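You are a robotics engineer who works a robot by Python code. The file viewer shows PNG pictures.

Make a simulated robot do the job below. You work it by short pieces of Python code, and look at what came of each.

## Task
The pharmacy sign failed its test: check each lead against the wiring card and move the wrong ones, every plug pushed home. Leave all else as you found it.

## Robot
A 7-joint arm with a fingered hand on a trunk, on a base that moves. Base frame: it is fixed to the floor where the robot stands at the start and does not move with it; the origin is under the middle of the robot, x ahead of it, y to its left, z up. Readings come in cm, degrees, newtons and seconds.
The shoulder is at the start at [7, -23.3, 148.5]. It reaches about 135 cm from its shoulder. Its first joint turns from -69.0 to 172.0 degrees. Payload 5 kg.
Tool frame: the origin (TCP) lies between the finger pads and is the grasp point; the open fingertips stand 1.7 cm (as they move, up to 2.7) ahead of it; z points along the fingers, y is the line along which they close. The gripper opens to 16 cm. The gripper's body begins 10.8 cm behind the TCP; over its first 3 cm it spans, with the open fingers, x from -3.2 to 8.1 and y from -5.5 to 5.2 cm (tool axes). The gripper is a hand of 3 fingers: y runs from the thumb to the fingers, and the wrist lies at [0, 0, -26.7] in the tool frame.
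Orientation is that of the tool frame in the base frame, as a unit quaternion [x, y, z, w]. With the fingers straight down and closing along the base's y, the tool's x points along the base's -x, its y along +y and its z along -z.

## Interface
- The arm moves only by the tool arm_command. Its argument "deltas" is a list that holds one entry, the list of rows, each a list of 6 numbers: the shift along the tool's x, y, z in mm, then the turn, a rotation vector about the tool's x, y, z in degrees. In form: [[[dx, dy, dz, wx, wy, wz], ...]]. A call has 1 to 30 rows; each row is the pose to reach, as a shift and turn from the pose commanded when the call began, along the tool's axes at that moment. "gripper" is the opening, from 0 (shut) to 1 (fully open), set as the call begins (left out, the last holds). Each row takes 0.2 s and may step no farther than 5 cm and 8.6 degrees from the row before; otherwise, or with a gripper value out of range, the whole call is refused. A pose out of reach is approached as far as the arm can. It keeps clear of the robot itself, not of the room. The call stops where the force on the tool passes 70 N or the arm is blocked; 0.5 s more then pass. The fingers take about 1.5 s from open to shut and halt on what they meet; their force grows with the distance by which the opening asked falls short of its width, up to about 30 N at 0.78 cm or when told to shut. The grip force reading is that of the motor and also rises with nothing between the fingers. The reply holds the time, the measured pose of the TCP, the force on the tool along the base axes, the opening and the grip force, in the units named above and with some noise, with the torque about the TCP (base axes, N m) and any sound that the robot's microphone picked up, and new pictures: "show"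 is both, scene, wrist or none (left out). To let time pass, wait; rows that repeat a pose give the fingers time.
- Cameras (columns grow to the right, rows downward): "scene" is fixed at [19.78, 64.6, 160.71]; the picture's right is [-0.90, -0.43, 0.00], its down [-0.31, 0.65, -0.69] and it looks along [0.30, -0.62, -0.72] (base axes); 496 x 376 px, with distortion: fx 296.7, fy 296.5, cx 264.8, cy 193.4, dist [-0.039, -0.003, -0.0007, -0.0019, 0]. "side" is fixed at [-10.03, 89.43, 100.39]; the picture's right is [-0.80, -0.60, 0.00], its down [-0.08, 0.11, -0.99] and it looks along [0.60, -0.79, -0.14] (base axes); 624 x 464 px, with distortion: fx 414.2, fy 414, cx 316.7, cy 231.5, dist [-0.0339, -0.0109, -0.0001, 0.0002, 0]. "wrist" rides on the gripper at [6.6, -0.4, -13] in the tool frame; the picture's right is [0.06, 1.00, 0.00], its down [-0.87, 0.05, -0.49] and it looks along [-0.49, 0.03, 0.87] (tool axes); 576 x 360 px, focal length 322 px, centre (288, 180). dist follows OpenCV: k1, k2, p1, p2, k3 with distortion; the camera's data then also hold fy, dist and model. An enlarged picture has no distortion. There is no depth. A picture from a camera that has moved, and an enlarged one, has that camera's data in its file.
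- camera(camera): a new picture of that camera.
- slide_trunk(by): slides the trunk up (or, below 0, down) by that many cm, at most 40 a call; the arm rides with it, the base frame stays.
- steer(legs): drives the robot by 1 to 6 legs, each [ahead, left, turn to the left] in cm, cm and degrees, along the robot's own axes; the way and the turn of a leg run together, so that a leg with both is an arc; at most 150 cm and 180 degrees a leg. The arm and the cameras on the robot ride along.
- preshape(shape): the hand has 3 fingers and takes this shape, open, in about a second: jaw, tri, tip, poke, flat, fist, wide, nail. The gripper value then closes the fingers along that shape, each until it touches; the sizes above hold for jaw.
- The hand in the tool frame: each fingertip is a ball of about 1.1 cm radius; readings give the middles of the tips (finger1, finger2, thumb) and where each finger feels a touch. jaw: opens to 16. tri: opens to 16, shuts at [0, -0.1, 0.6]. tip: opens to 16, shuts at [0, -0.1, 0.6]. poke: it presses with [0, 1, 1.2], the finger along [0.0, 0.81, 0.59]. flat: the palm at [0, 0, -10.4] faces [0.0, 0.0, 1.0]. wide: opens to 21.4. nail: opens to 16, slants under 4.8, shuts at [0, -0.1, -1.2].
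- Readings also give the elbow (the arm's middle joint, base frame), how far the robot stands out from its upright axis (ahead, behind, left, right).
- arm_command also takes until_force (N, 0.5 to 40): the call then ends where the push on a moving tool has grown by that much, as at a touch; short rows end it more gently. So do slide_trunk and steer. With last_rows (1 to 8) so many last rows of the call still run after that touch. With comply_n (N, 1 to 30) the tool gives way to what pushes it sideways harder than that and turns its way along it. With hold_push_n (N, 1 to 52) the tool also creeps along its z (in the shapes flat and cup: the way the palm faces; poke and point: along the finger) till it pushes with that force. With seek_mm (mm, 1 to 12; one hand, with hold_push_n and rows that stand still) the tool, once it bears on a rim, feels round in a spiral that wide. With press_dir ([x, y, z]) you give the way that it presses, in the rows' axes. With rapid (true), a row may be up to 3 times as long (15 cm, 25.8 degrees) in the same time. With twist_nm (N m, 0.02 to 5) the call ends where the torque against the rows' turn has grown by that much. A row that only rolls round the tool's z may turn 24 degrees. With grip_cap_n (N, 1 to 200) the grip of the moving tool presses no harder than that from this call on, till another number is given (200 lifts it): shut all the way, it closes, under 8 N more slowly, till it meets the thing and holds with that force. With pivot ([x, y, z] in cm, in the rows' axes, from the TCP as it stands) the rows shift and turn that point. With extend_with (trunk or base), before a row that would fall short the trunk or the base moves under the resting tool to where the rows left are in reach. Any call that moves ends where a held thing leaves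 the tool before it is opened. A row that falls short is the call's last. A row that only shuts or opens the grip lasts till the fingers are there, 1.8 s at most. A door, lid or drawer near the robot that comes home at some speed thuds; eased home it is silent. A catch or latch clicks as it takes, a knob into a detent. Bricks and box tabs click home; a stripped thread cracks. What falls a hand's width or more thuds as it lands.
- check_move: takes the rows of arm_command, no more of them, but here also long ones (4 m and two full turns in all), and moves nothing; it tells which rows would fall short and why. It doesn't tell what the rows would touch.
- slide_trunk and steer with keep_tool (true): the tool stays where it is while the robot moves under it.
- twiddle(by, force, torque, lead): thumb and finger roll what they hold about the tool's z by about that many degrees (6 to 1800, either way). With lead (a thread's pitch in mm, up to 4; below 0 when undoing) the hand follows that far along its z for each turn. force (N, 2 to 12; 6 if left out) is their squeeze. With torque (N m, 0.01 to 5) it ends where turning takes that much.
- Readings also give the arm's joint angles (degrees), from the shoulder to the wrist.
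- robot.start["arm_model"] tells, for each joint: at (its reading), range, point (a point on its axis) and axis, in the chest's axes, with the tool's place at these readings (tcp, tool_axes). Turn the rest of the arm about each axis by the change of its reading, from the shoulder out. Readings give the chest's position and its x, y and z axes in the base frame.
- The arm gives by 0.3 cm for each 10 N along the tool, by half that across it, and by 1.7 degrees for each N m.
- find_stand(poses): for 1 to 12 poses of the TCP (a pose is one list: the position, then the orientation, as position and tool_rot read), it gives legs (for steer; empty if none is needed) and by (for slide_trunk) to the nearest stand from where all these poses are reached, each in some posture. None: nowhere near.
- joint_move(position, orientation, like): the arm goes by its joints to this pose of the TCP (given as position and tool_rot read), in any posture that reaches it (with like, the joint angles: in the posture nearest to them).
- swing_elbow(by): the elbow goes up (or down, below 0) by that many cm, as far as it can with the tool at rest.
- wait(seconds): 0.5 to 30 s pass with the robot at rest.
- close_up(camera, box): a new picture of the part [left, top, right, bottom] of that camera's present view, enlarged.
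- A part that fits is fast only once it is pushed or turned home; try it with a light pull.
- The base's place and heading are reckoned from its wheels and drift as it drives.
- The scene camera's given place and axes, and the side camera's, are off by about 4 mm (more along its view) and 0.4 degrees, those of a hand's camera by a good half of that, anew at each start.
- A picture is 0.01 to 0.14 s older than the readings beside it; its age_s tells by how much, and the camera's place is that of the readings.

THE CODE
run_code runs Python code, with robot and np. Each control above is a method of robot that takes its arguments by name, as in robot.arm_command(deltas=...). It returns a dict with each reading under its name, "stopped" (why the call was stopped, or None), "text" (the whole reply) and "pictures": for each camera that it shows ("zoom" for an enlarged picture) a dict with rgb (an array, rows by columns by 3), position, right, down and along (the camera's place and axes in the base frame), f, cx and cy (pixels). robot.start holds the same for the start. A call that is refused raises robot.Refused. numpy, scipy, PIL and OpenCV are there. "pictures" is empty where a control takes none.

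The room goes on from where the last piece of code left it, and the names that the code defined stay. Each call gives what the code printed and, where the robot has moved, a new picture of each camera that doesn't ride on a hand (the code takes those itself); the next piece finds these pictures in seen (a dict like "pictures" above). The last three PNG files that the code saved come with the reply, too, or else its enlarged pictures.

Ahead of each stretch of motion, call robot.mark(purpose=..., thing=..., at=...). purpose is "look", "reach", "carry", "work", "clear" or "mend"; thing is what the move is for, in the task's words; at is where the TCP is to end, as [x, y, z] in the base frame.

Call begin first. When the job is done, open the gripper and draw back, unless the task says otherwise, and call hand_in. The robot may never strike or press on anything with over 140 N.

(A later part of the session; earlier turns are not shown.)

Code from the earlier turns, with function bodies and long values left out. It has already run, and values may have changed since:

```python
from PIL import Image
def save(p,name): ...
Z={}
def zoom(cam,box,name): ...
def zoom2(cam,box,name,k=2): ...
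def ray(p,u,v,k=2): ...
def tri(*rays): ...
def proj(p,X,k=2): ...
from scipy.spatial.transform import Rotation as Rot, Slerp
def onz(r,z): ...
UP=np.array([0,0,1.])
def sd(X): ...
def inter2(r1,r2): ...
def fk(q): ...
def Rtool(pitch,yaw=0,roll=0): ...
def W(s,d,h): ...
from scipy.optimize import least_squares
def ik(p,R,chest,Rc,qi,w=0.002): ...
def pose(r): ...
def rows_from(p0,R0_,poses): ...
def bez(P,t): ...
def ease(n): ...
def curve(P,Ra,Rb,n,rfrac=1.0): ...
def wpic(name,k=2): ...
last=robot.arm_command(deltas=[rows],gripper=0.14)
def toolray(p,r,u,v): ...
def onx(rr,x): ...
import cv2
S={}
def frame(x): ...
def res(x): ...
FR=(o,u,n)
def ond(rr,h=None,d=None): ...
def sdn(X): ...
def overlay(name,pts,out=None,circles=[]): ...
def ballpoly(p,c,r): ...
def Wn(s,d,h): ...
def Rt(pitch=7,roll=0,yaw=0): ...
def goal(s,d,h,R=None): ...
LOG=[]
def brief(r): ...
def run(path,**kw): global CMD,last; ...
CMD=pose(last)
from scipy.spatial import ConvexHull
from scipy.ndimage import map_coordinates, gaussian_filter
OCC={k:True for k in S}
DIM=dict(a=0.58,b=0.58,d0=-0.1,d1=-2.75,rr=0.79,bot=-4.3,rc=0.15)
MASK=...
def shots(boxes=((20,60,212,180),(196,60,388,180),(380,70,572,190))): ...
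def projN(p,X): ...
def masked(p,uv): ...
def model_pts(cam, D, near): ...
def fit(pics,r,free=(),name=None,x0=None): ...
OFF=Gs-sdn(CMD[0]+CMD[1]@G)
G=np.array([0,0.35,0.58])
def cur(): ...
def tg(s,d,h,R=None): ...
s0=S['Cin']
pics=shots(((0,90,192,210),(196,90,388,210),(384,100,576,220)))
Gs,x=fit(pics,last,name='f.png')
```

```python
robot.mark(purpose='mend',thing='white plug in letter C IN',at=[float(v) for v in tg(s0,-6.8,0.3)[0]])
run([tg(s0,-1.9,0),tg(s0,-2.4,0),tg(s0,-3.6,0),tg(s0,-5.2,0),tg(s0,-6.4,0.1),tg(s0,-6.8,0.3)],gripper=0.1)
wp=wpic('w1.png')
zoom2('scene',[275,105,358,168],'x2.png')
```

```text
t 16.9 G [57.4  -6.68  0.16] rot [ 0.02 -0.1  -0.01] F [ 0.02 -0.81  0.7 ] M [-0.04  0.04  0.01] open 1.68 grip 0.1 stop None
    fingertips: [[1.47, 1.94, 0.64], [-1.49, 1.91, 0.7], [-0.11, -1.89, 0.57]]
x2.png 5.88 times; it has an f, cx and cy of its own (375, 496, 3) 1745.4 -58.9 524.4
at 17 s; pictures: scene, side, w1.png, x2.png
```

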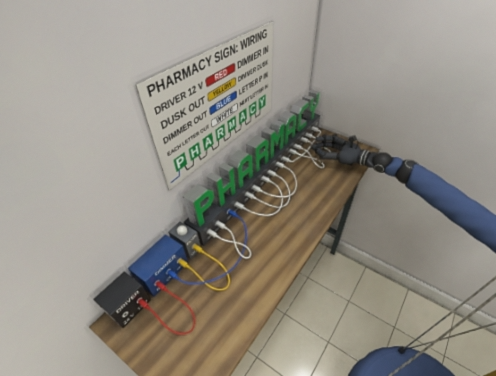

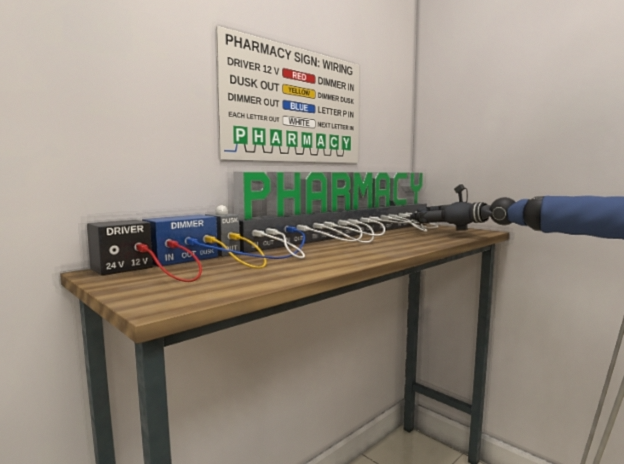

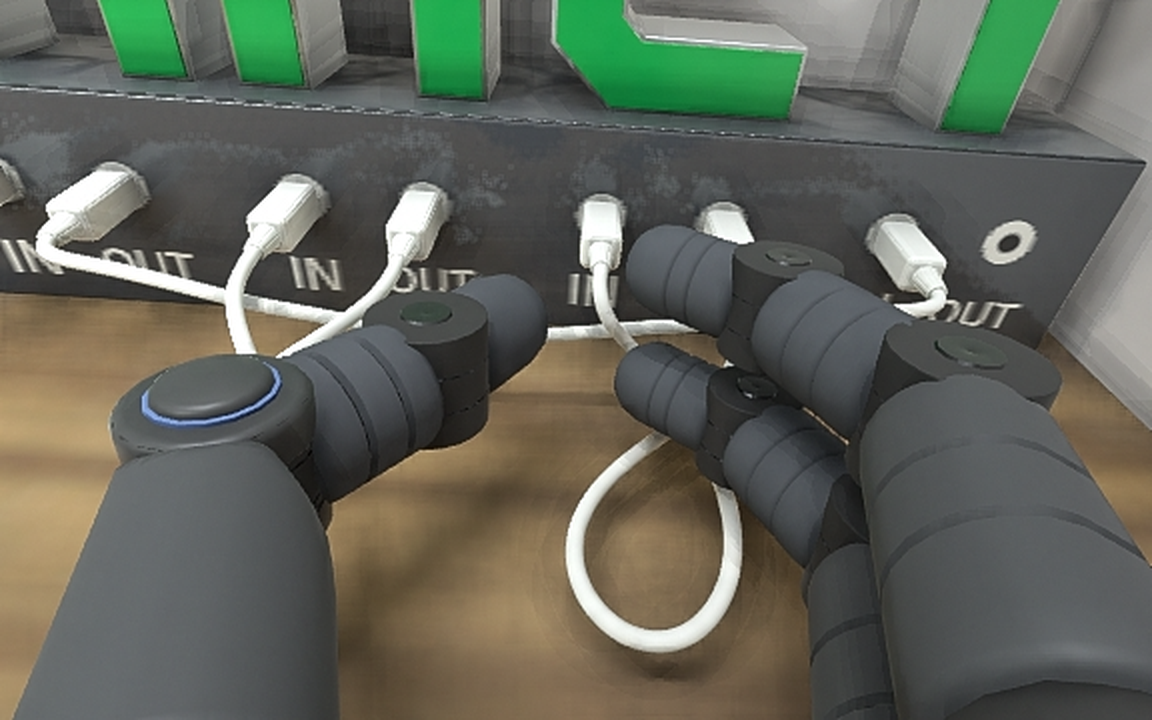

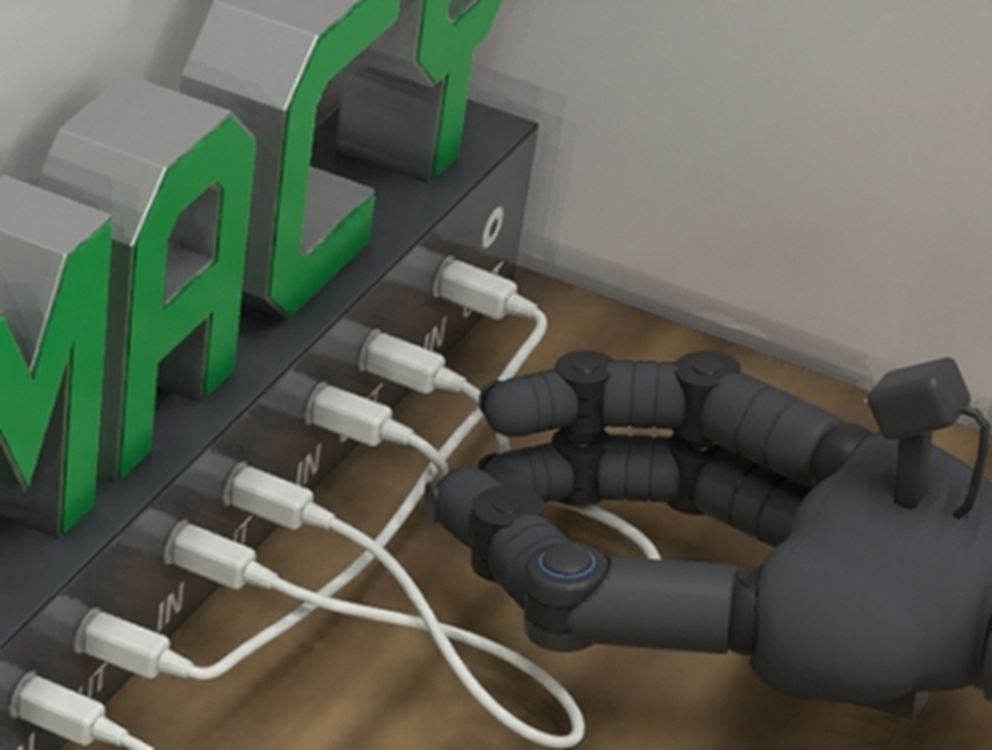

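```python
for n,uv,x in [('thumb dist',(427,313),1.15),('thumb mid',(210,390),1.7),('f1 dist',(787,258),2.55),('f1 mid',(967,350),2.75),('f2 dist',(756,387),-0.45)]:
    print(n,onx(toolray(wp,last,*uv),x))
E=np.array([-1.48,2.92,0.13]); E/=np.linalg.norm(E)
G2=np.array([-0.77,-0.01,0.55])
def Rp(pitch,roll=0,yaw=0):
    zt=np.array([0,0,1.])-E*E[2]; zt/=np.linalg.norm(zt); B=np.array([np.cross(E,zt),E,zt]).T
    return Rt(pitch,roll,yaw)@B.T
def boxd(P,c,hs): 
    q=np.abs(P-c)-hs; return np.linalg.norm(np.maximum(q,0),axis=-1)+np.minimum(q.max(-1),0)
def clear(p,dg,h0,op,ds=0,roll=0,yaw=0,nb=4.0):
    M=np.array([FR[1],FR[2],UP]); R=M@Rp(p,roll,yaw); T=lambda v:(np.array(v)-G2)@R.T+np.array([ds,dg,h0])
    t=np.linspace(0,1,30)[:,None]
    f2=T(np.array([-1.48,1.385+op,0.62])+t*np.array([0,1.85,-1.95])); f1=T([1.48,1.385+op,0.62]); th=T(np.array([0,-1.535-op,0.5])+t*np.array([0,-1.05,-2.2]))
    def plug(P,s):
        b=boxd(P,np.array([s,-1.425,0]),np.array([.55,1.325,.55]))
        c=np.linalg.norm(P-np.c_[np.full(len(P),s),np.clip(P[:,1],-3.7,-2.7),np.zeros(len(P))],axis=1)-0.36
        return np.minimum(b,c).min()
    return np.array([plug(f2,nb)-1.05,plug(th,-5.6)-1.2,plug(th,-4)-1.2,boxd(f1,np.array([0,4,-0.7]),np.array([50,4,3.56]))-1.05,plug(f2,0)-1.05,plug(th,0)-1.2])
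print('f2-nb, th-5.6, th-4, f1-face, f2-own, th-own')
for p in (15,20,25):
  for dg in (-2.0,-2.3):
    for h0 in (0,0.2):
        print(p,dg,h0,clear(p,dg,h0,0),clear(p,dg,h0,0.35))
print('roll-10',clear(20,-2.2,0.1,0,roll=-10),clear(20,-2.2,0.1,0.35,roll=-10))
print('yaw-5',clear(20,-2.2,0.1,0,yaw=-5),clear(20,-2.2,0.1,0.35,yaw=-5))
```

```text
thumb dist [ 1.15 -3.29 -1.7 ]
thumb mid [ 1.7  -5.44 -5.66]
f1 dist [ 2.55  3.72 -1.18]
f1 mid [ 2.75  5.11 -5.17]
f2 dist [-0.45  3.71 -1.15]
f2-nb, th-5.6, th-4, f1-face, f2-own, th-own
15 -2.0 0 [-0.07  1.35 -0.2   0.21 -0.03 -0.04] [-0.26  1.05 -0.47  0.18  0.28  0.27]
15 -2.0 0.2 [ 0.02  1.36 -0.17  0.21 -0.03 -0.04] [-0.15  1.05 -0.46  0.18  0.28  0.27]
15 -2.3 0 [ 0.08  1.42 -0.07  0.51 -0.03 -0.04] [-0.14  1.13 -0.34  0.48  0.28  0.27]
15 -2.3 0.2 [ 0.14  1.43 -0.05  0.51 -0.03 -0.04] [-0.06  1.13 -0.34  0.48  0.28  0.27]
20 -2.0 0 [-0.06  1.36 -0.18 -0.01 -0.03 -0.04] [-0.24  1.05 -0.47 -0.05  0.28  0.27]
20 -2.0 0.2 [ 0.04  1.39 -0.12 -0.01 -0.03 -0.04] [-0.11  1.07 -0.43 -0.05  0.28  0.27]
20 -2.3 0 [ 0.07  1.42 -0.06  0.29 -0.03 -0.04] [-0.15  1.13 -0.34  0.25  0.28  0.27]
20 -2.3 0.2 [ 0.14  1.45 -0.01  0.29 -0.03 -0.04] [-0.05  1.14 -0.31  0.25  0.28  0.27]
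25 -2.0 0 [-0.04  1.38 -0.14 -0.22 -0.03 -0.04] [-0.21  1.06 -0.44 -0.28  0.28  0.27]
25 -2.0 0.2 [ 0.07  1.42 -0.06 -0.22 -0.03 -0.04] [-0.07  1.1  -0.37 -0.28  0.28  0.27]
25 -2.3 0 [ 0.06  1.44 -0.03  0.08 -0.03 -0.04] [-0.15  1.14 -0.33  0.02  0.28  0.27]
25 -2.3 0.2 [ 0.15  1.48  0.04  0.08 -0.03 -0.04] [-0.04  1.17 -0.27  0.02  0.28  0.27]
roll-10 [ 0.4   1.38 -0.13  0.19 -0.06 -0.07] [ 0.27  1.13 -0.33  0.15  0.22  0.21]
yaw-5 [ 0.23  1.19 -0.33  0.21 -0.04 -0.05] [ 0.01  0.87 -0.64  0.2   0.28  0.27]
at 17 s; pictures: none, as the robot has not moved
```

```python
G=G2.copy()
RG=Rp(15,roll=-8)
def goal(s,d,h,R=None):
    R=RG if R is None else R
    return Wn(s,d,h)-R@G,R
def brief(r):
    p,R=pose(r); F=np.array(r['contact_force']); M=np.array([FR[1],FR[2],UP])
    if 'mean force' in r: F=np.array(r['mean force'])
    print('t',r['time'],'G',sdn(p+R@G),'rot',M@np.degrees(Rot.from_matrix(R@RG.T).as_rotvec()),'F',M@F,'M',M@np.array(r['moment']),'open',r['opening'],'grip',r['grip_force'],'stop',r['stopped'])
    extra=[l for l in r['text'].split('\n') if l.split(':')[0] not in ('time','position','tool_rot','contact_force','moment','opening','grip_force','shape','joint angles','elbow','trunk travel left (down, up)','robot x, y, heading','stands out','chest position','chest axes',"joints allow a turn about the tool's z of",'mean force')]
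    print('   ',' | '.join(extra))
def autoshots():
    p=robot.camera(camera='wrist')['pictures']['wrist']; near=cur()[0]
    c=projN(p,np.array([Wn(s,-0.8,0) for s in S.values() if abs(s-near)<17]))
    c=c[(c[:,0]>10)&(c[:,0]<566)&(c[:,1]>10)&(c[:,1]<350)]
    boxes=[]
    while len(c):
        grp=c[(c[:,0]<c[0,0]+130)&(abs(c[:,1]-c[0,1])<62)]; m=(grp.min(0)+grp.max(0))/2
        l=int(np.clip(m[0]-96,0,384)); t=int(np.clip(m[1]-60,0,240)); boxes.append((l,t,l+192,t+120)); c=c[len(grp):]
    return shots(boxes)
print(clear(15,-2.1,0.05,0,roll=-8),clear(15,-2.1,0.05,0.33,roll=-8),cur())
robot.mark(purpose='reach',thing='white plug in letter C IN',at=[float(v) for v in tg(s0,-2.1,0.05)[0]])
p1,R1=tg(s0,-4.2,2.6)
path=curve([CMD[0],CMD[0]+UP*3.0,p1],CMD[1],R1,8)
run(path,gripper=0.085)
print(last['joint angles'])
wpic('w1.png')
pics=autoshots(); Gs,x=fit(pics,last,name='f.png')
zoom2('scene',[275,105,358,168],'x2.png')
```

```text
[ 0.25  1.39 -0.13  0.31 -0.05 -0.06] [ 0.12  1.16 -0.31  0.28  0.22  0.21] [57.24 -6.92 -0.46]
t 19.1 G [57.17 -4.2   2.6 ] rot [ 0.16 -0.13 -0.24] F [ 0.56  0.28 -0.6 ] M [ 0.01 -0.01  0.  ] open 1.3 grip 0.2 stop None
    fingertips: [[1.56, 1.78, 0.71], [-1.5, 1.68, 0.59], [0.01, -1.88, 0.45]]
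[-4.9, 9.2, 16.9, 101.0, -14.4, -20.7, 66.3]
fit: shift [ 0.07  0.17 -0.17] rot [-0.14 -0.01  0.04] {} n 73 med 0.34 => G true [57.09 -4.37  2.77]
x2.png 5.88 times; it has an f, cx and cy of its own (375, 496, 3) 1745.4 -58.9 524.4
at 19 s; pictures: scene, side, w1.png, f.png, x2.png
```

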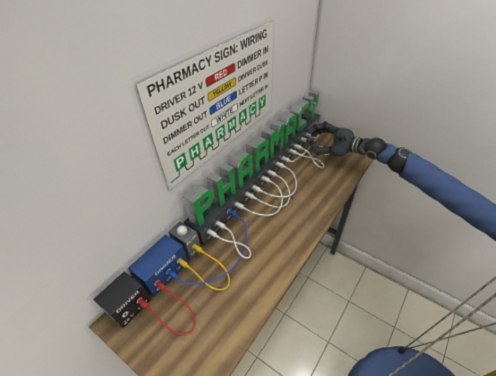

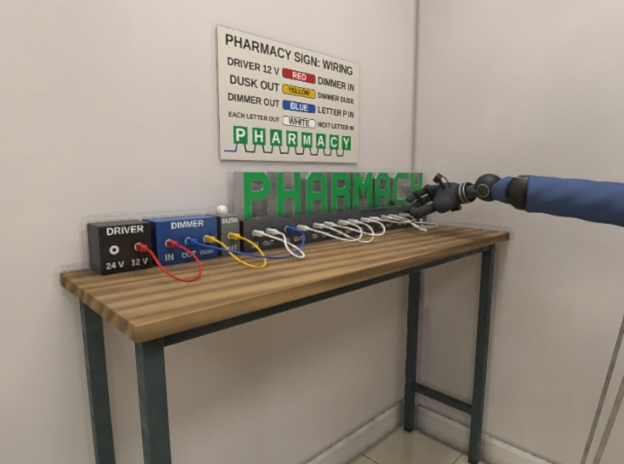

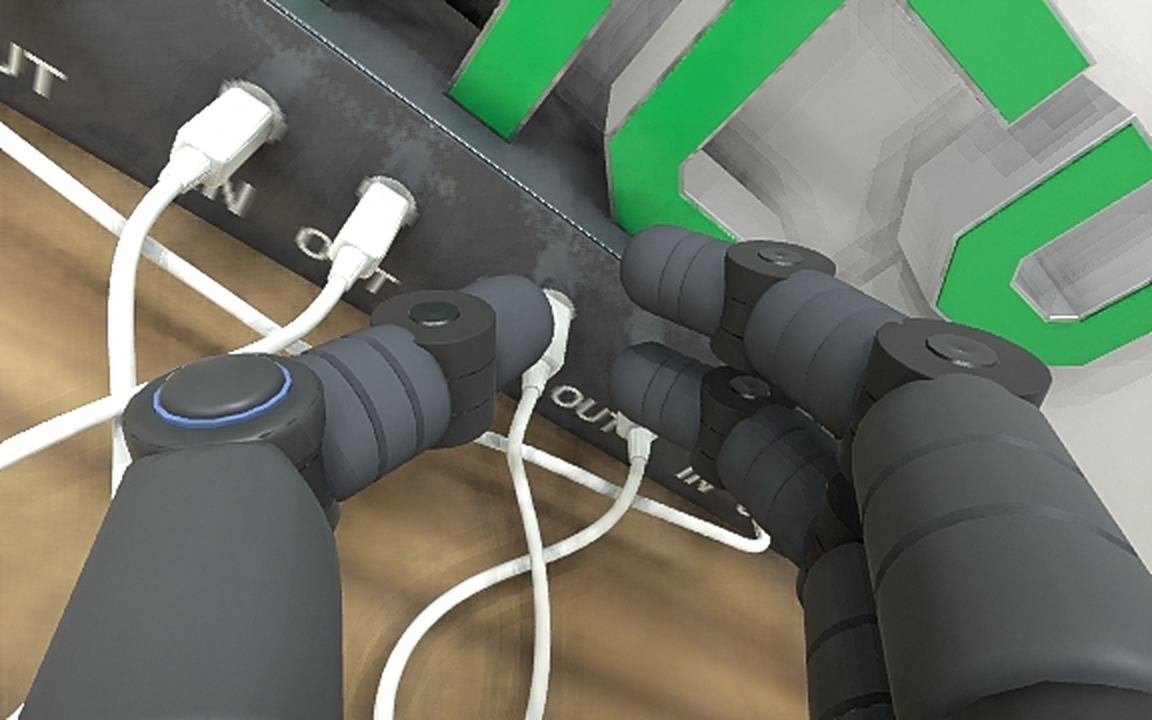

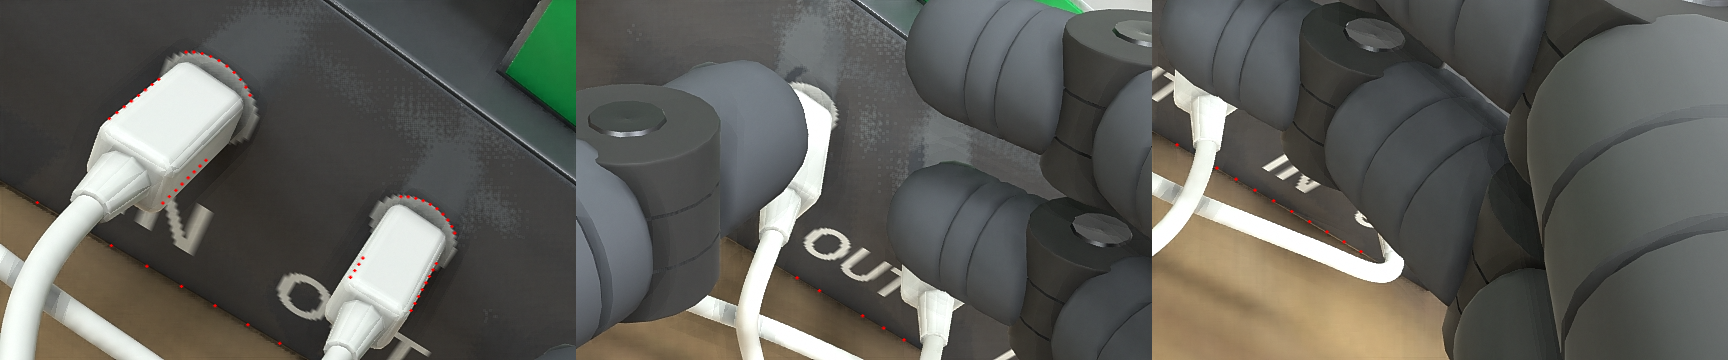

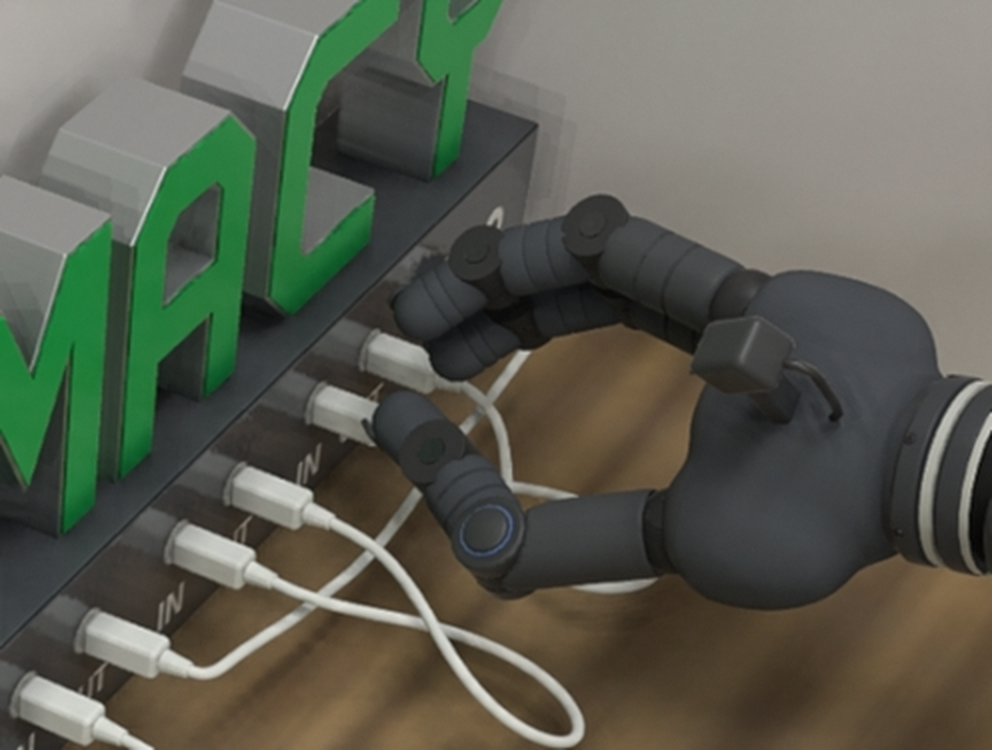

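```python
def set_mask(r):
    global MASK
    p=robot.camera(camera='wrist')['pictures']['wrist']; pT,RT=pose(r); MASK=[]
    def bp(c,rad): return (np.array(ballpoly(p,pT+RT@np.array(c),rad))+0.5)/2-0.5
    def hull(*a):
        P=np.vstack(a); return P[ConvexHull(P).vertices]
    f1,f2,th=[np.array(t) for t in r['fingertips']]
    for t,j1,j2,j3,rr in [(f1,[0,1.8,-1.85],[0,3.2,-5.8],[f1[0],3.3,-10.5],1.15),(f2,[0,1.8,-1.85],[0,3.2,-5.8],[f2[0],3.3,-10.5],1.15),(th,[0,-1.35,-2.2],[0,-3.5,-6.1],[0,-3.5,-10.5],1.4)]:
        MASK+= [hull(bp(t,rr),bp(t+j1,rr+0.15)),hull(bp(t+j1,1.65),bp(t+j2,1.85)),hull(bp(t+j2,1.7),bp(j3,1.5))]
_old_model=model_pts
def model_pts(cam,D,near):
    P,Tn,Out=_old_model(cam,D,near)
    return P,Tn,Out
def check_tails(pics,x,r):
    M=np.array([FR[1],FR[2],UP]).T; pT,RT=pose(r); g=pT+RT@G; ims=[]
    for p in pics:
        im=p['rgb'].copy()
        for k,s in S.items():
            if not OCC[k]: continue
            P=np.array([[s+0.26*np.cos(t),-3.74,0.26*np.sin(t)] for t in np.linspace(0,6.28,14)])
            X=g+Rot.from_rotvec(M@np.radians(x[3:6])).apply(FR[0]+P@M.T-g)+M@x[:3]
            for a in projN(p,X):
                if abs(a).max()<2000: cv2.circle(im,(int(round(a[0]*8)),int(round(a[1]*8))),8,(255,0,0),-1,cv2.LINE_AA,3)
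        ims.append(im)
    Image.fromarray(np.hstack(ims)).save('t.png')
set_mask(last)
Gs,x=fit(pics,last,name='f.png'); check_tails(pics,x,last)
for c,r in LOG:
    print(np.array([FR[1],FR[2],UP])@(pose(r)[0]-c[0]))
```

```text
fit: shift [ 0.08  0.16 -0.18] rot [-0.08  0.05  0.03] {} n 92 med 0.42 => G true [57.09 -4.36  2.78]
[ 0.14  0.14 -0.18]
[ 0.04 -0.09 -0.18]
[ 0.1  -0.13 -0.06]
[ 0.06  0.15 -0.22]
[-0.18  0.03 -0.08]
at 19 s; pictures: f.png, t.png
```

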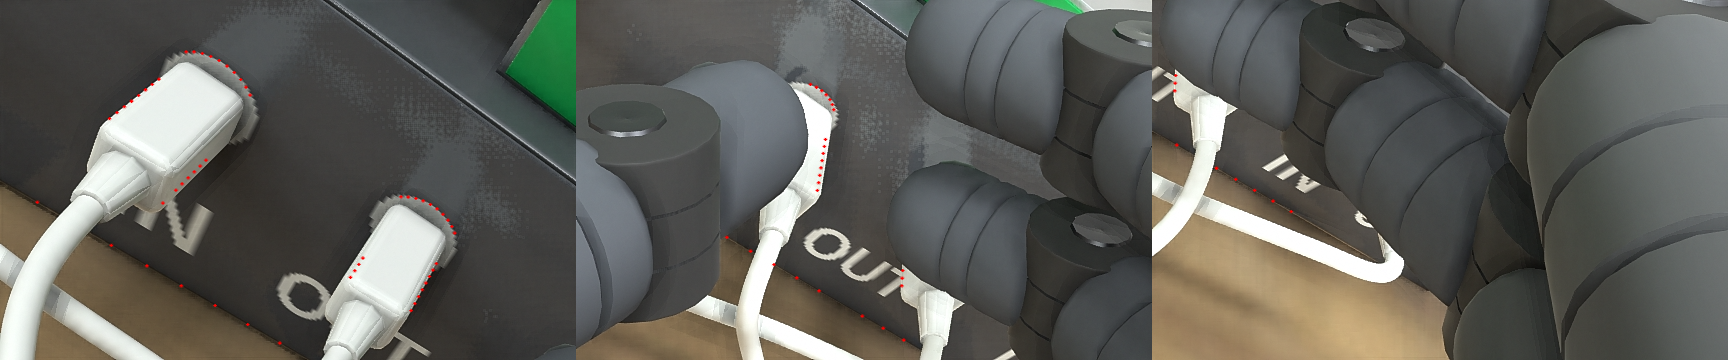

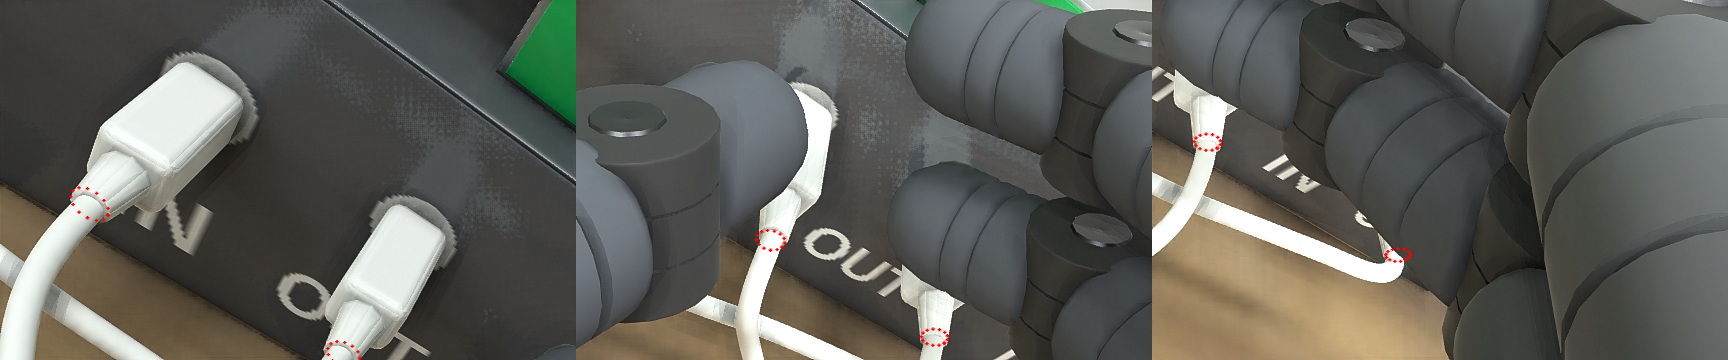

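```python
def setoff(Gs):
    global OFF
    OFF=Gs-sdn(CMD[0]+CMD[1]@G); print('OFF',OFF)
setoff(Gs)
run([tg(s0-0.1,-3.6,1.9),tg(s0,-2.9,1.1),tg(s0,-2.35,0.4),tg(s0,-2.1,0.05)],until_force=6)
wpic('w1.png')
set_mask(last); pics=autoshots(); Gs,x=fit(pics,last)
if last['stopped'] is None and abs(Gs[0]-s0)<0.2 and abs(Gs[2]-0.05)<0.2:
    run([CMD]*2,gripper=0,grip_cap_n=200)
    wpic('w2.png')
    zoom2('wrist',[240,105,384,225],'v1.png')
```

```text
OFF [-0.25 -0.13  0.1 ]
t 21.0 G [57.82 -1.88 -0.06] rot [ 0.16 -0.13 -0.24] F [-1.79 -0.87  2.1 ] M [ 0.02 -0.06 -0.03] open 1.3 grip 0.0 stop None
    fingertips: [[1.56, 1.78, 0.71], [-1.5, 1.68, 0.59], [0.01, -1.88, 0.45]] | touch: [-, [-2.46, 2.77, 0.09], -]
fit: shift [ 0.02 -0.44  0.23] rot [ 0.   -1.79 -1.38] {} n 52 med 0.82 => G true [57.8  -1.44 -0.29]
at 21 s; pictures: scene, side, w1.png
```

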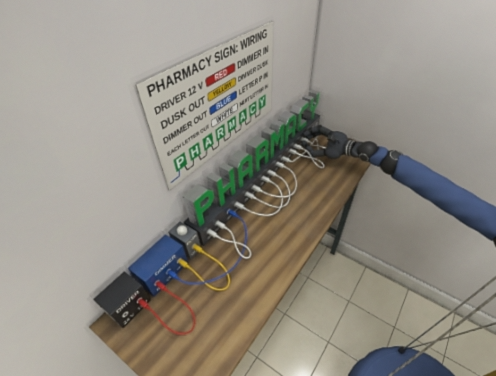

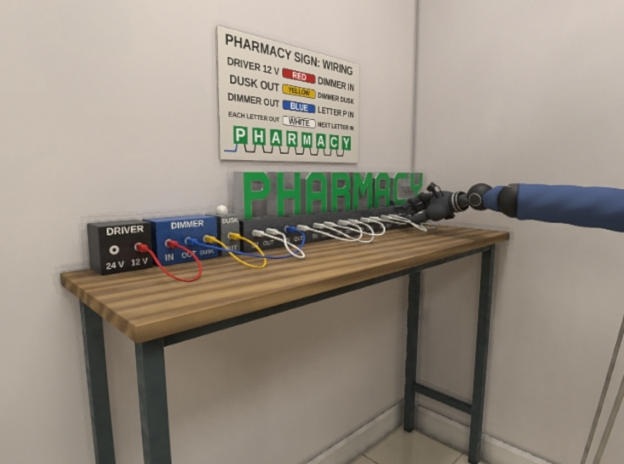

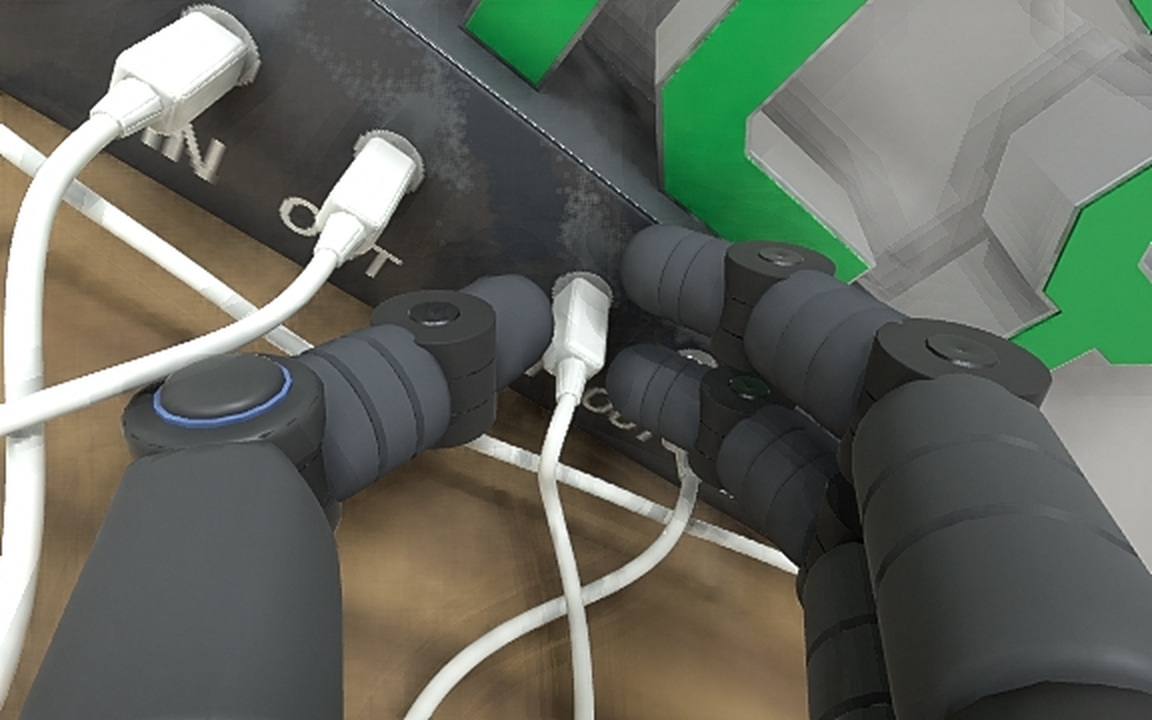

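```python
XF=np.array([0.08,0.16,-0.18,0,0,0])
def fit(pics,r,name=None,x0=None,rngs=(12,8,5,4,3)):
    M=np.array([FR[1],FR[2],UP]).T; pT,RT=pose(r); g=pT+RT@G; near=sdn(g)[0]; cam=sdn(pics[0]['position'])
    x0=XF if x0 is None else x0; x=x0.copy()
    def world(x,P): return g+Rot.from_rotvec(M@np.radians(x[3:6])).apply(FR[0]+P@M.T-g)+M@x[:3]
    gs=[gaussian_filter(p['rgb'].astype(float).max(2),1.0) for p in pics]
    P,Tn,Out=model_pts(cam,DIM,near)
    for rng in rngs:
        meas=[]
        for p,gi in zip(pics,gs):
            uv=projN(p,world(x,P)); t=projN(p,world(x,P+0.01*Tn))-uv; o=projN(p,world(x,P+0.01*Out))-uv
            n=np.c_[t[:,1],-t[:,0]]; n/=np.linalg.norm(n,axis=1)[:,None]; n*=np.sign((n*o).sum(1))[:,None]
            ok=(uv[:,0]>4)&(uv[:,0]<gi.shape[1]-5)&(uv[:,1]>4)&(uv[:,1]<gi.shape[0]-5)&~masked(p,uv)
            ks=np.arange(-rng,rng+0.01,0.25); pr=map_coordinates(gi,[uv[:,1,None]+n[:,1,None]*ks,uv[:,0,None]+n[:,0,None]*ks],order=1,mode='nearest')
            gr=-np.gradient(pr,0.25,axis=1); j=(gr*np.exp(-(ks/rng)**2*0.7)).argmax(1); ok&=gr[np.arange(len(j)),j]>4
            meas.append((p,np.where(ok)[0],(uv+n*ks[j][:,None])[ok],n[ok]))
        c=max(0.8,rng/5)
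        def e(x):
            X=world(x,P); return np.concatenate([((projN(p,X[i])-q)*n).sum(1) for p,i,q,n in meas])
        def f(x):
            v=e(x); return np.r_[np.sign(v)*c*np.sqrt(np.log1p((v/c)**2)),(x[3:6]-x0[3:6])/0.12,(x[:3]-x0[:3])/0.25]
        x=least_squares(f,x).x
    Gs=sdn(g)-x[:3]
    print('fit: shift',x[:3],'rot',x[3:6],'n',len(e(x)),'med',round(float(np.median(abs(e(x)))),2),'=> G true',Gs)
    if name:
        ims=[]
        for p,i,q,n in meas:
            im=p['rgb'].copy()
            for a in projN(p,world(x,P[i])): cv2.circle(im,(int(round(a[0]*8)),int(round(a[1]*8))),8,(255,0,0),-1,cv2.LINE_AA,3)
            ims.append(im)
        Image.fromarray(np.hstack(ims)).save(name)
    return Gs,x
Gs,x=fit(pics,last,name='f.png')
run([tg(s0-0.08,-2.1,0.05)]*2,gripper=0,grip_cap_n=200)
wpic('w2.png')
zoom2('wrist',[230,110,374,230],'v1.png')
```

```text
fit: shift [ 0.08 -0.31  0.03] rot [-0.01 -0.1   0.03] n 52 med 0.82 => G true [57.73 -1.57 -0.09]
t 22.8 G [57.78 -1.85 -0.05] rot [ 0.13 -0.05 -0.18] F [-1.97  3.75  0.5 ] M [-0.01  0.05  0.01] open 0.22 grip 29.9 stop None
    fingertips: [[1.54, -0.28, 0.23], [-1.43, 1.18, 0.55], [0.02, -1.24, 0.27]] | touch: [-, [-1.05, 0.61, 0.56], [-0.21, -0.59, 0.39]]
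v1.png 3.00 times; it has an f, cx and cy of its own (360, 576, 3) 966.3 246.0 210.0
at 23 s; pictures: scene, side, f.png, w2.png, v1.png
```

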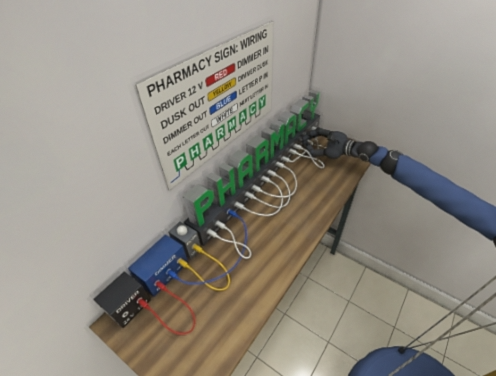

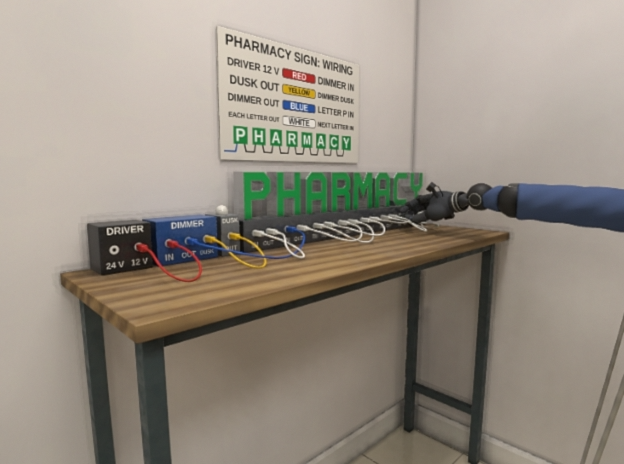

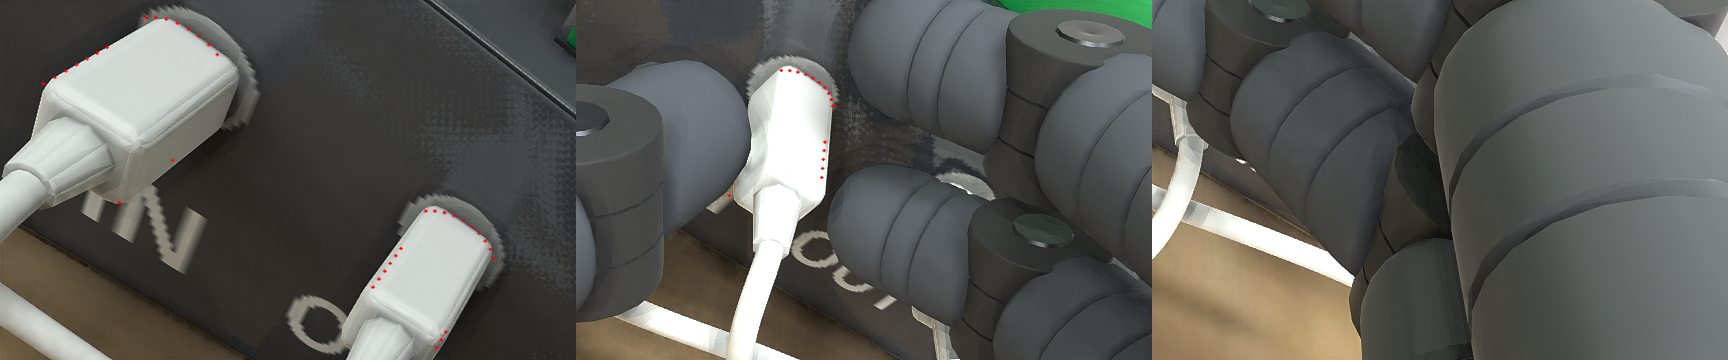

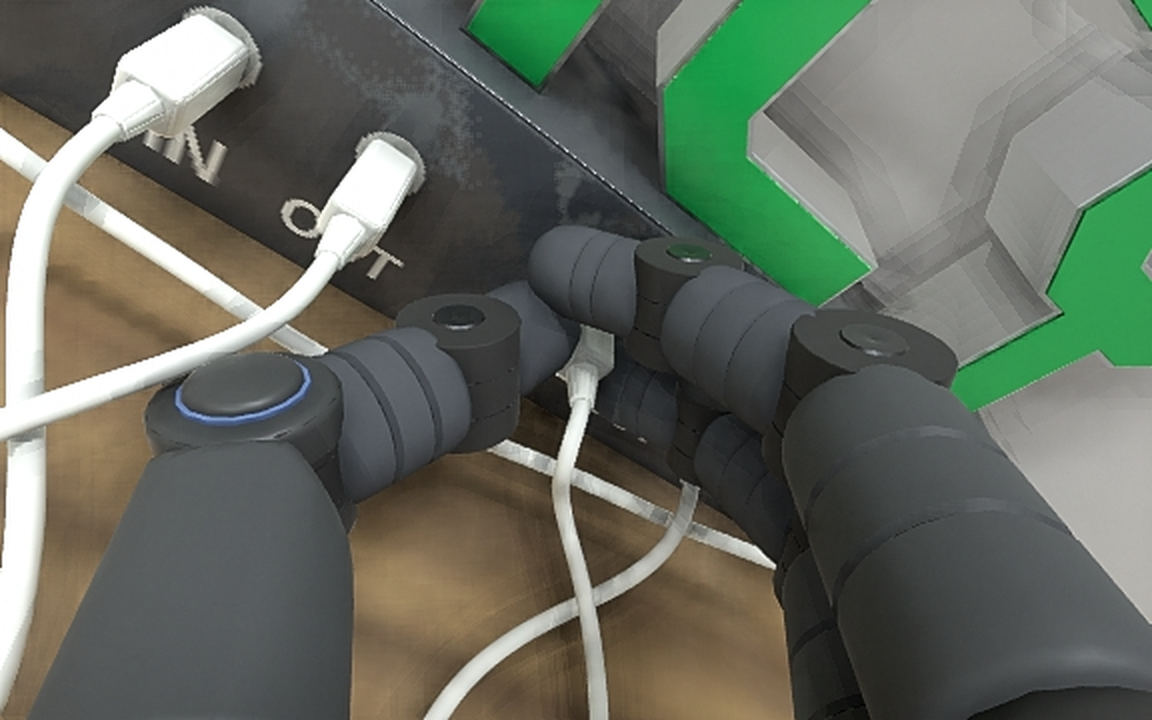

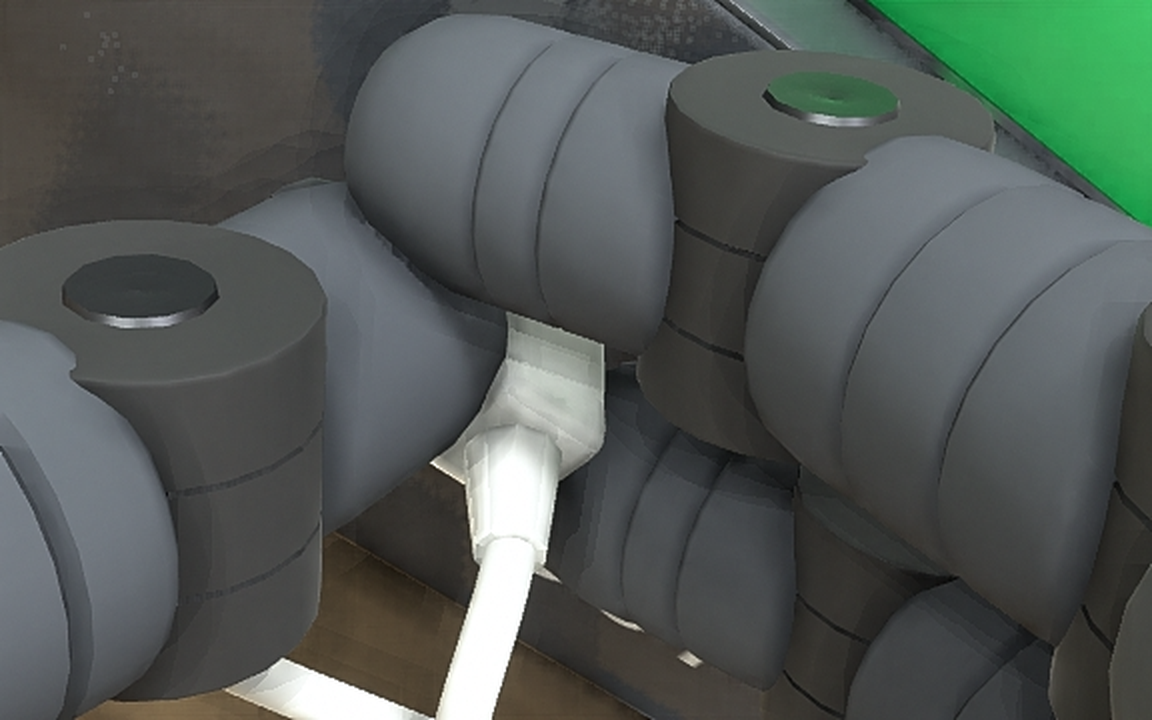

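```python
robot.mark(purpose='work',thing='pull the white plug out of letter C IN',at=[float(v) for v in tg(s0,-4.3,0.05)[0]])
c=cur()
run([tg(c[0],d,c[2]) for d in (-2.3,-2.6,-3.0,-3.5,-4.0,-4.3)],until_force=30)
OCC['Cin']=False
wpic('w2.png')
zoom2('side',[365,190,439,246],'x1.png')
zoom2('scene',[275,105,358,168],'x2.png')
```

```text
t 24.6 G [57.88 -4.09 -0.06] rot [ 0.09 -0.11 -0.26] F [-0.07 -0.21 -0.3 ] M [-0.03  0.02  0.04] open 0.17 grip 30.3 stop None
    fingertips: [[1.54, -0.28, 0.23], [-1.43, 1.18, 0.55], [0.02, -1.24, 0.27]] | touch: [-, [-1.19, 0.59, 0.46], [-0.06, -0.62, 0.43]] | heard: pop
x1.png 8.16 times; it has an f, cx and cy of its own (458, 624, 3) 3381.9 -385.9 339.8
x2.png 5.88 times; it has an f, cx and cy of its own (375, 496, 3) 1745.4 -58.9 524.4
at 25 s; pictures: scene, side, w2.png, x1.png, x2.png
```

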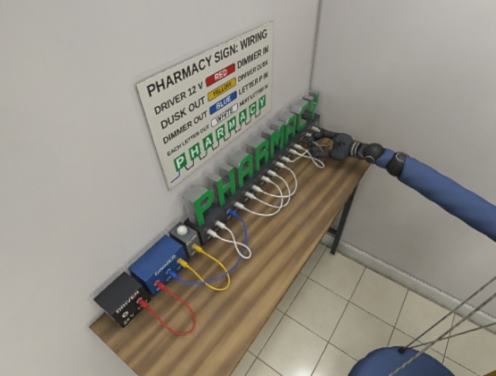

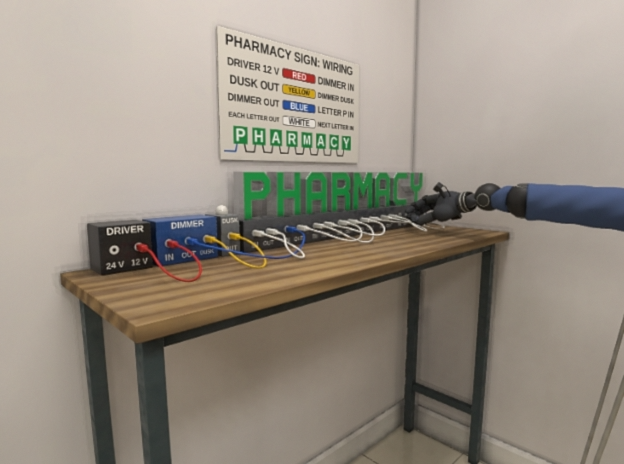

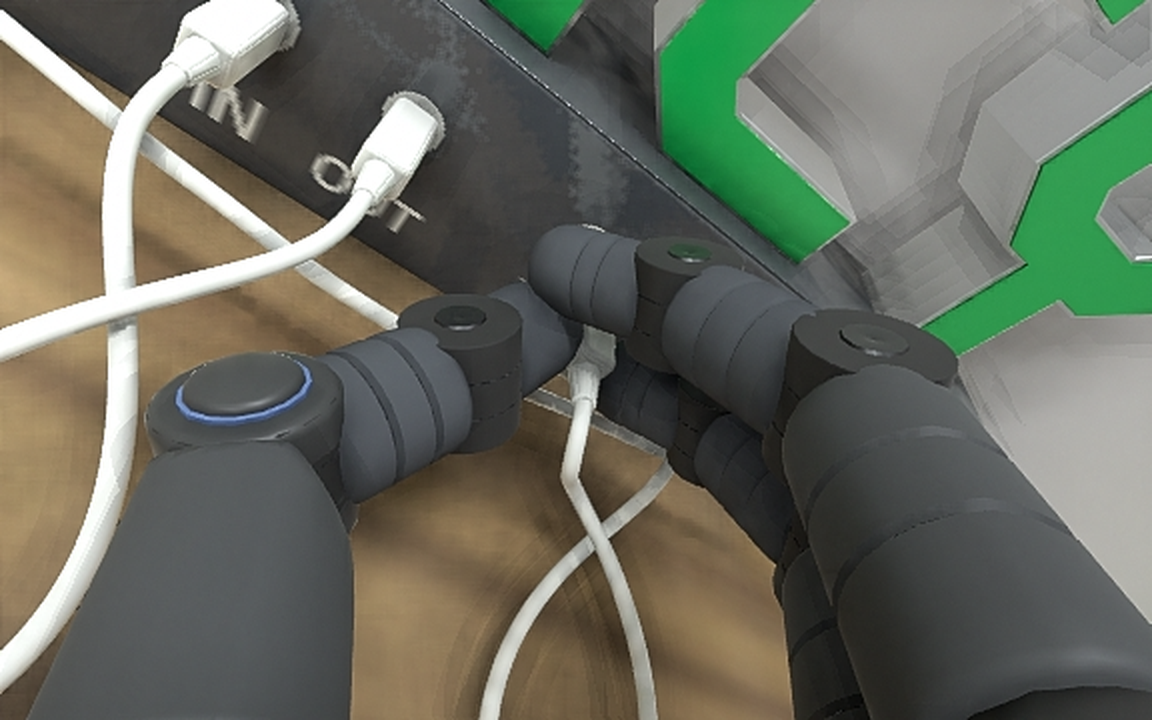

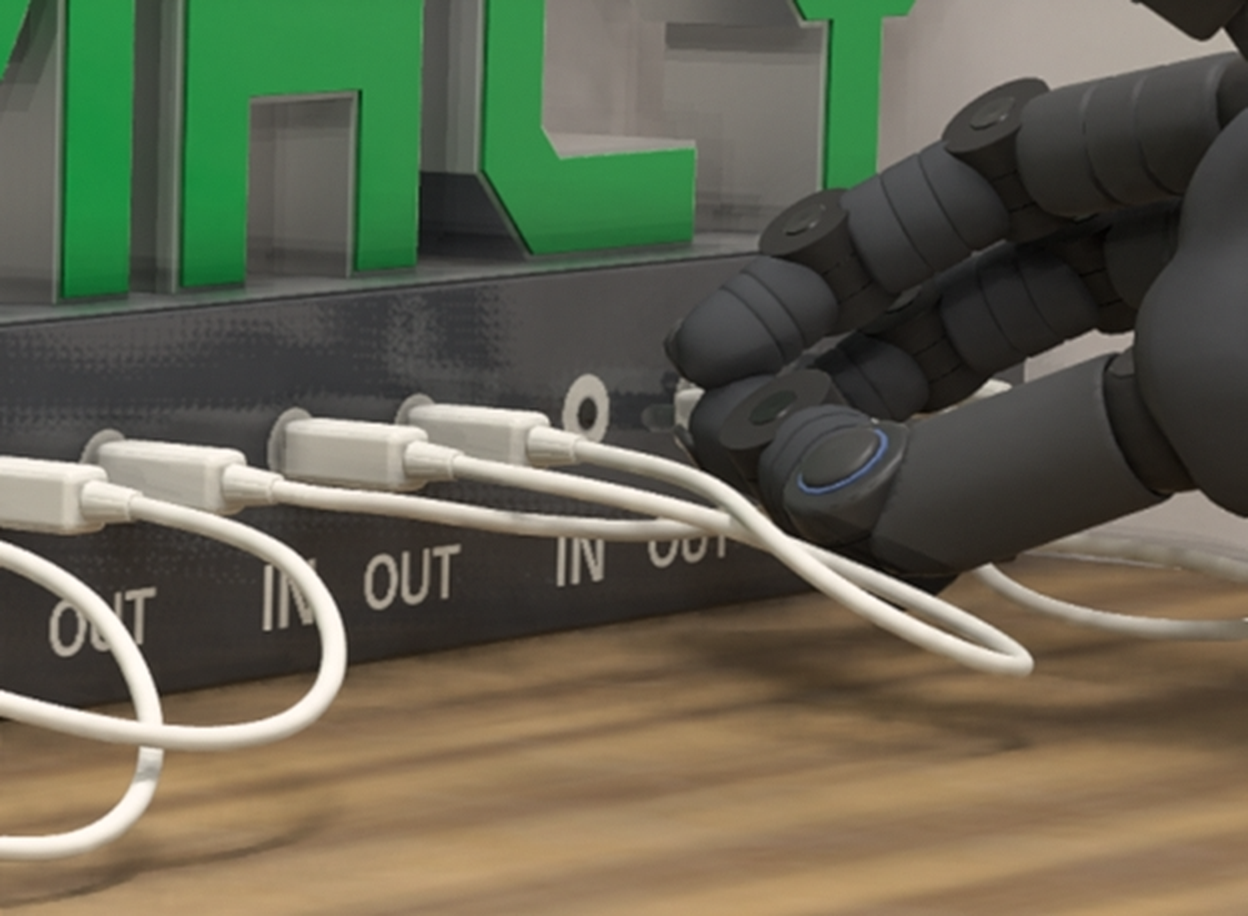

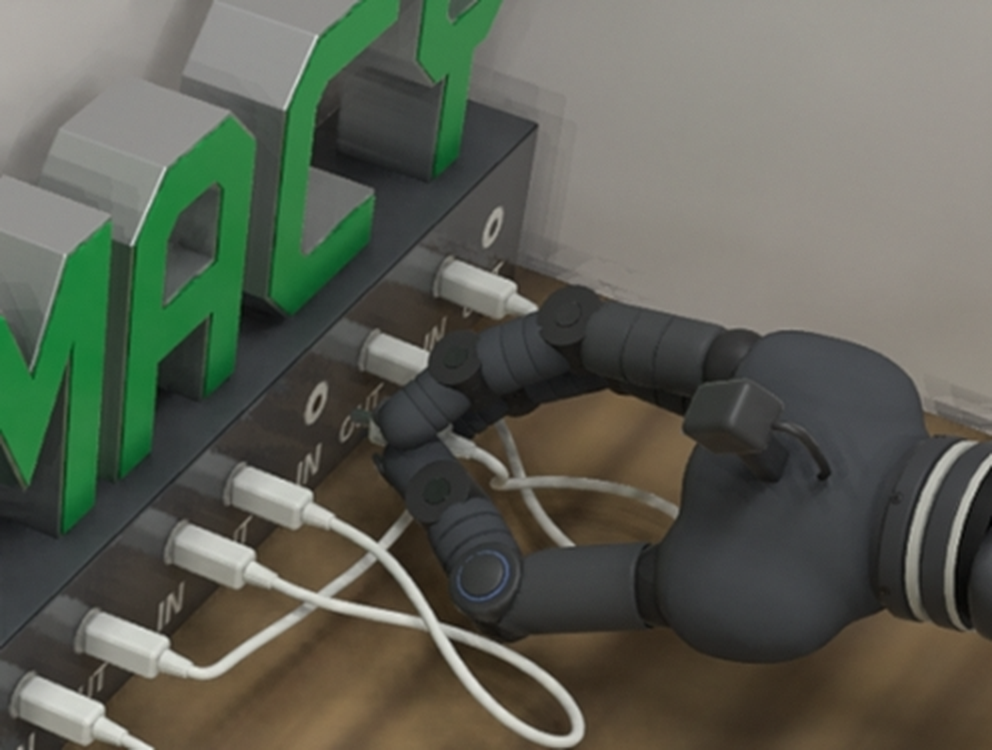

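```python
def zc(cam,X,name,half=20,k=2):
    p=robot.start['pictures'][cam]; d=np.array(X)-p['position']; z=d@p['along']; a,b=(d@p['right'])/z,(d@p['down'])/z
    r2=a*a+b*b; kk=1+p['dist'][0]*r2+p['dist'][1]*r2*r2; u,v=p['cx']+p['f']*a*kk,p['cy']+p['f']*b*kk
    r=robot.close_up(camera=cam,box=[int(u-half),int(v-half*0.75),int(u+half),int(v+half*0.75)]); q=r['pictures']['zoom']; Z[name]=q
    im=Image.fromarray(q['rgb']); im.resize((im.width*k,im.height*k),Image.LANCZOS).save(name); return q
zc('side',W(s0,-2,0),'x1.png',half=22); zc('scene',W(s0,-3,0),'x2.png',half=20)
zoom2('wrist',[246,150,342,210],'v1.png')
```

```text
v1.png 6.00 times; it has an f, cx and cy of its own (360, 576, 3) 1932.7 252.0 180.0
at 25 s; pictures: x1.png, x2.png, v1.png
```

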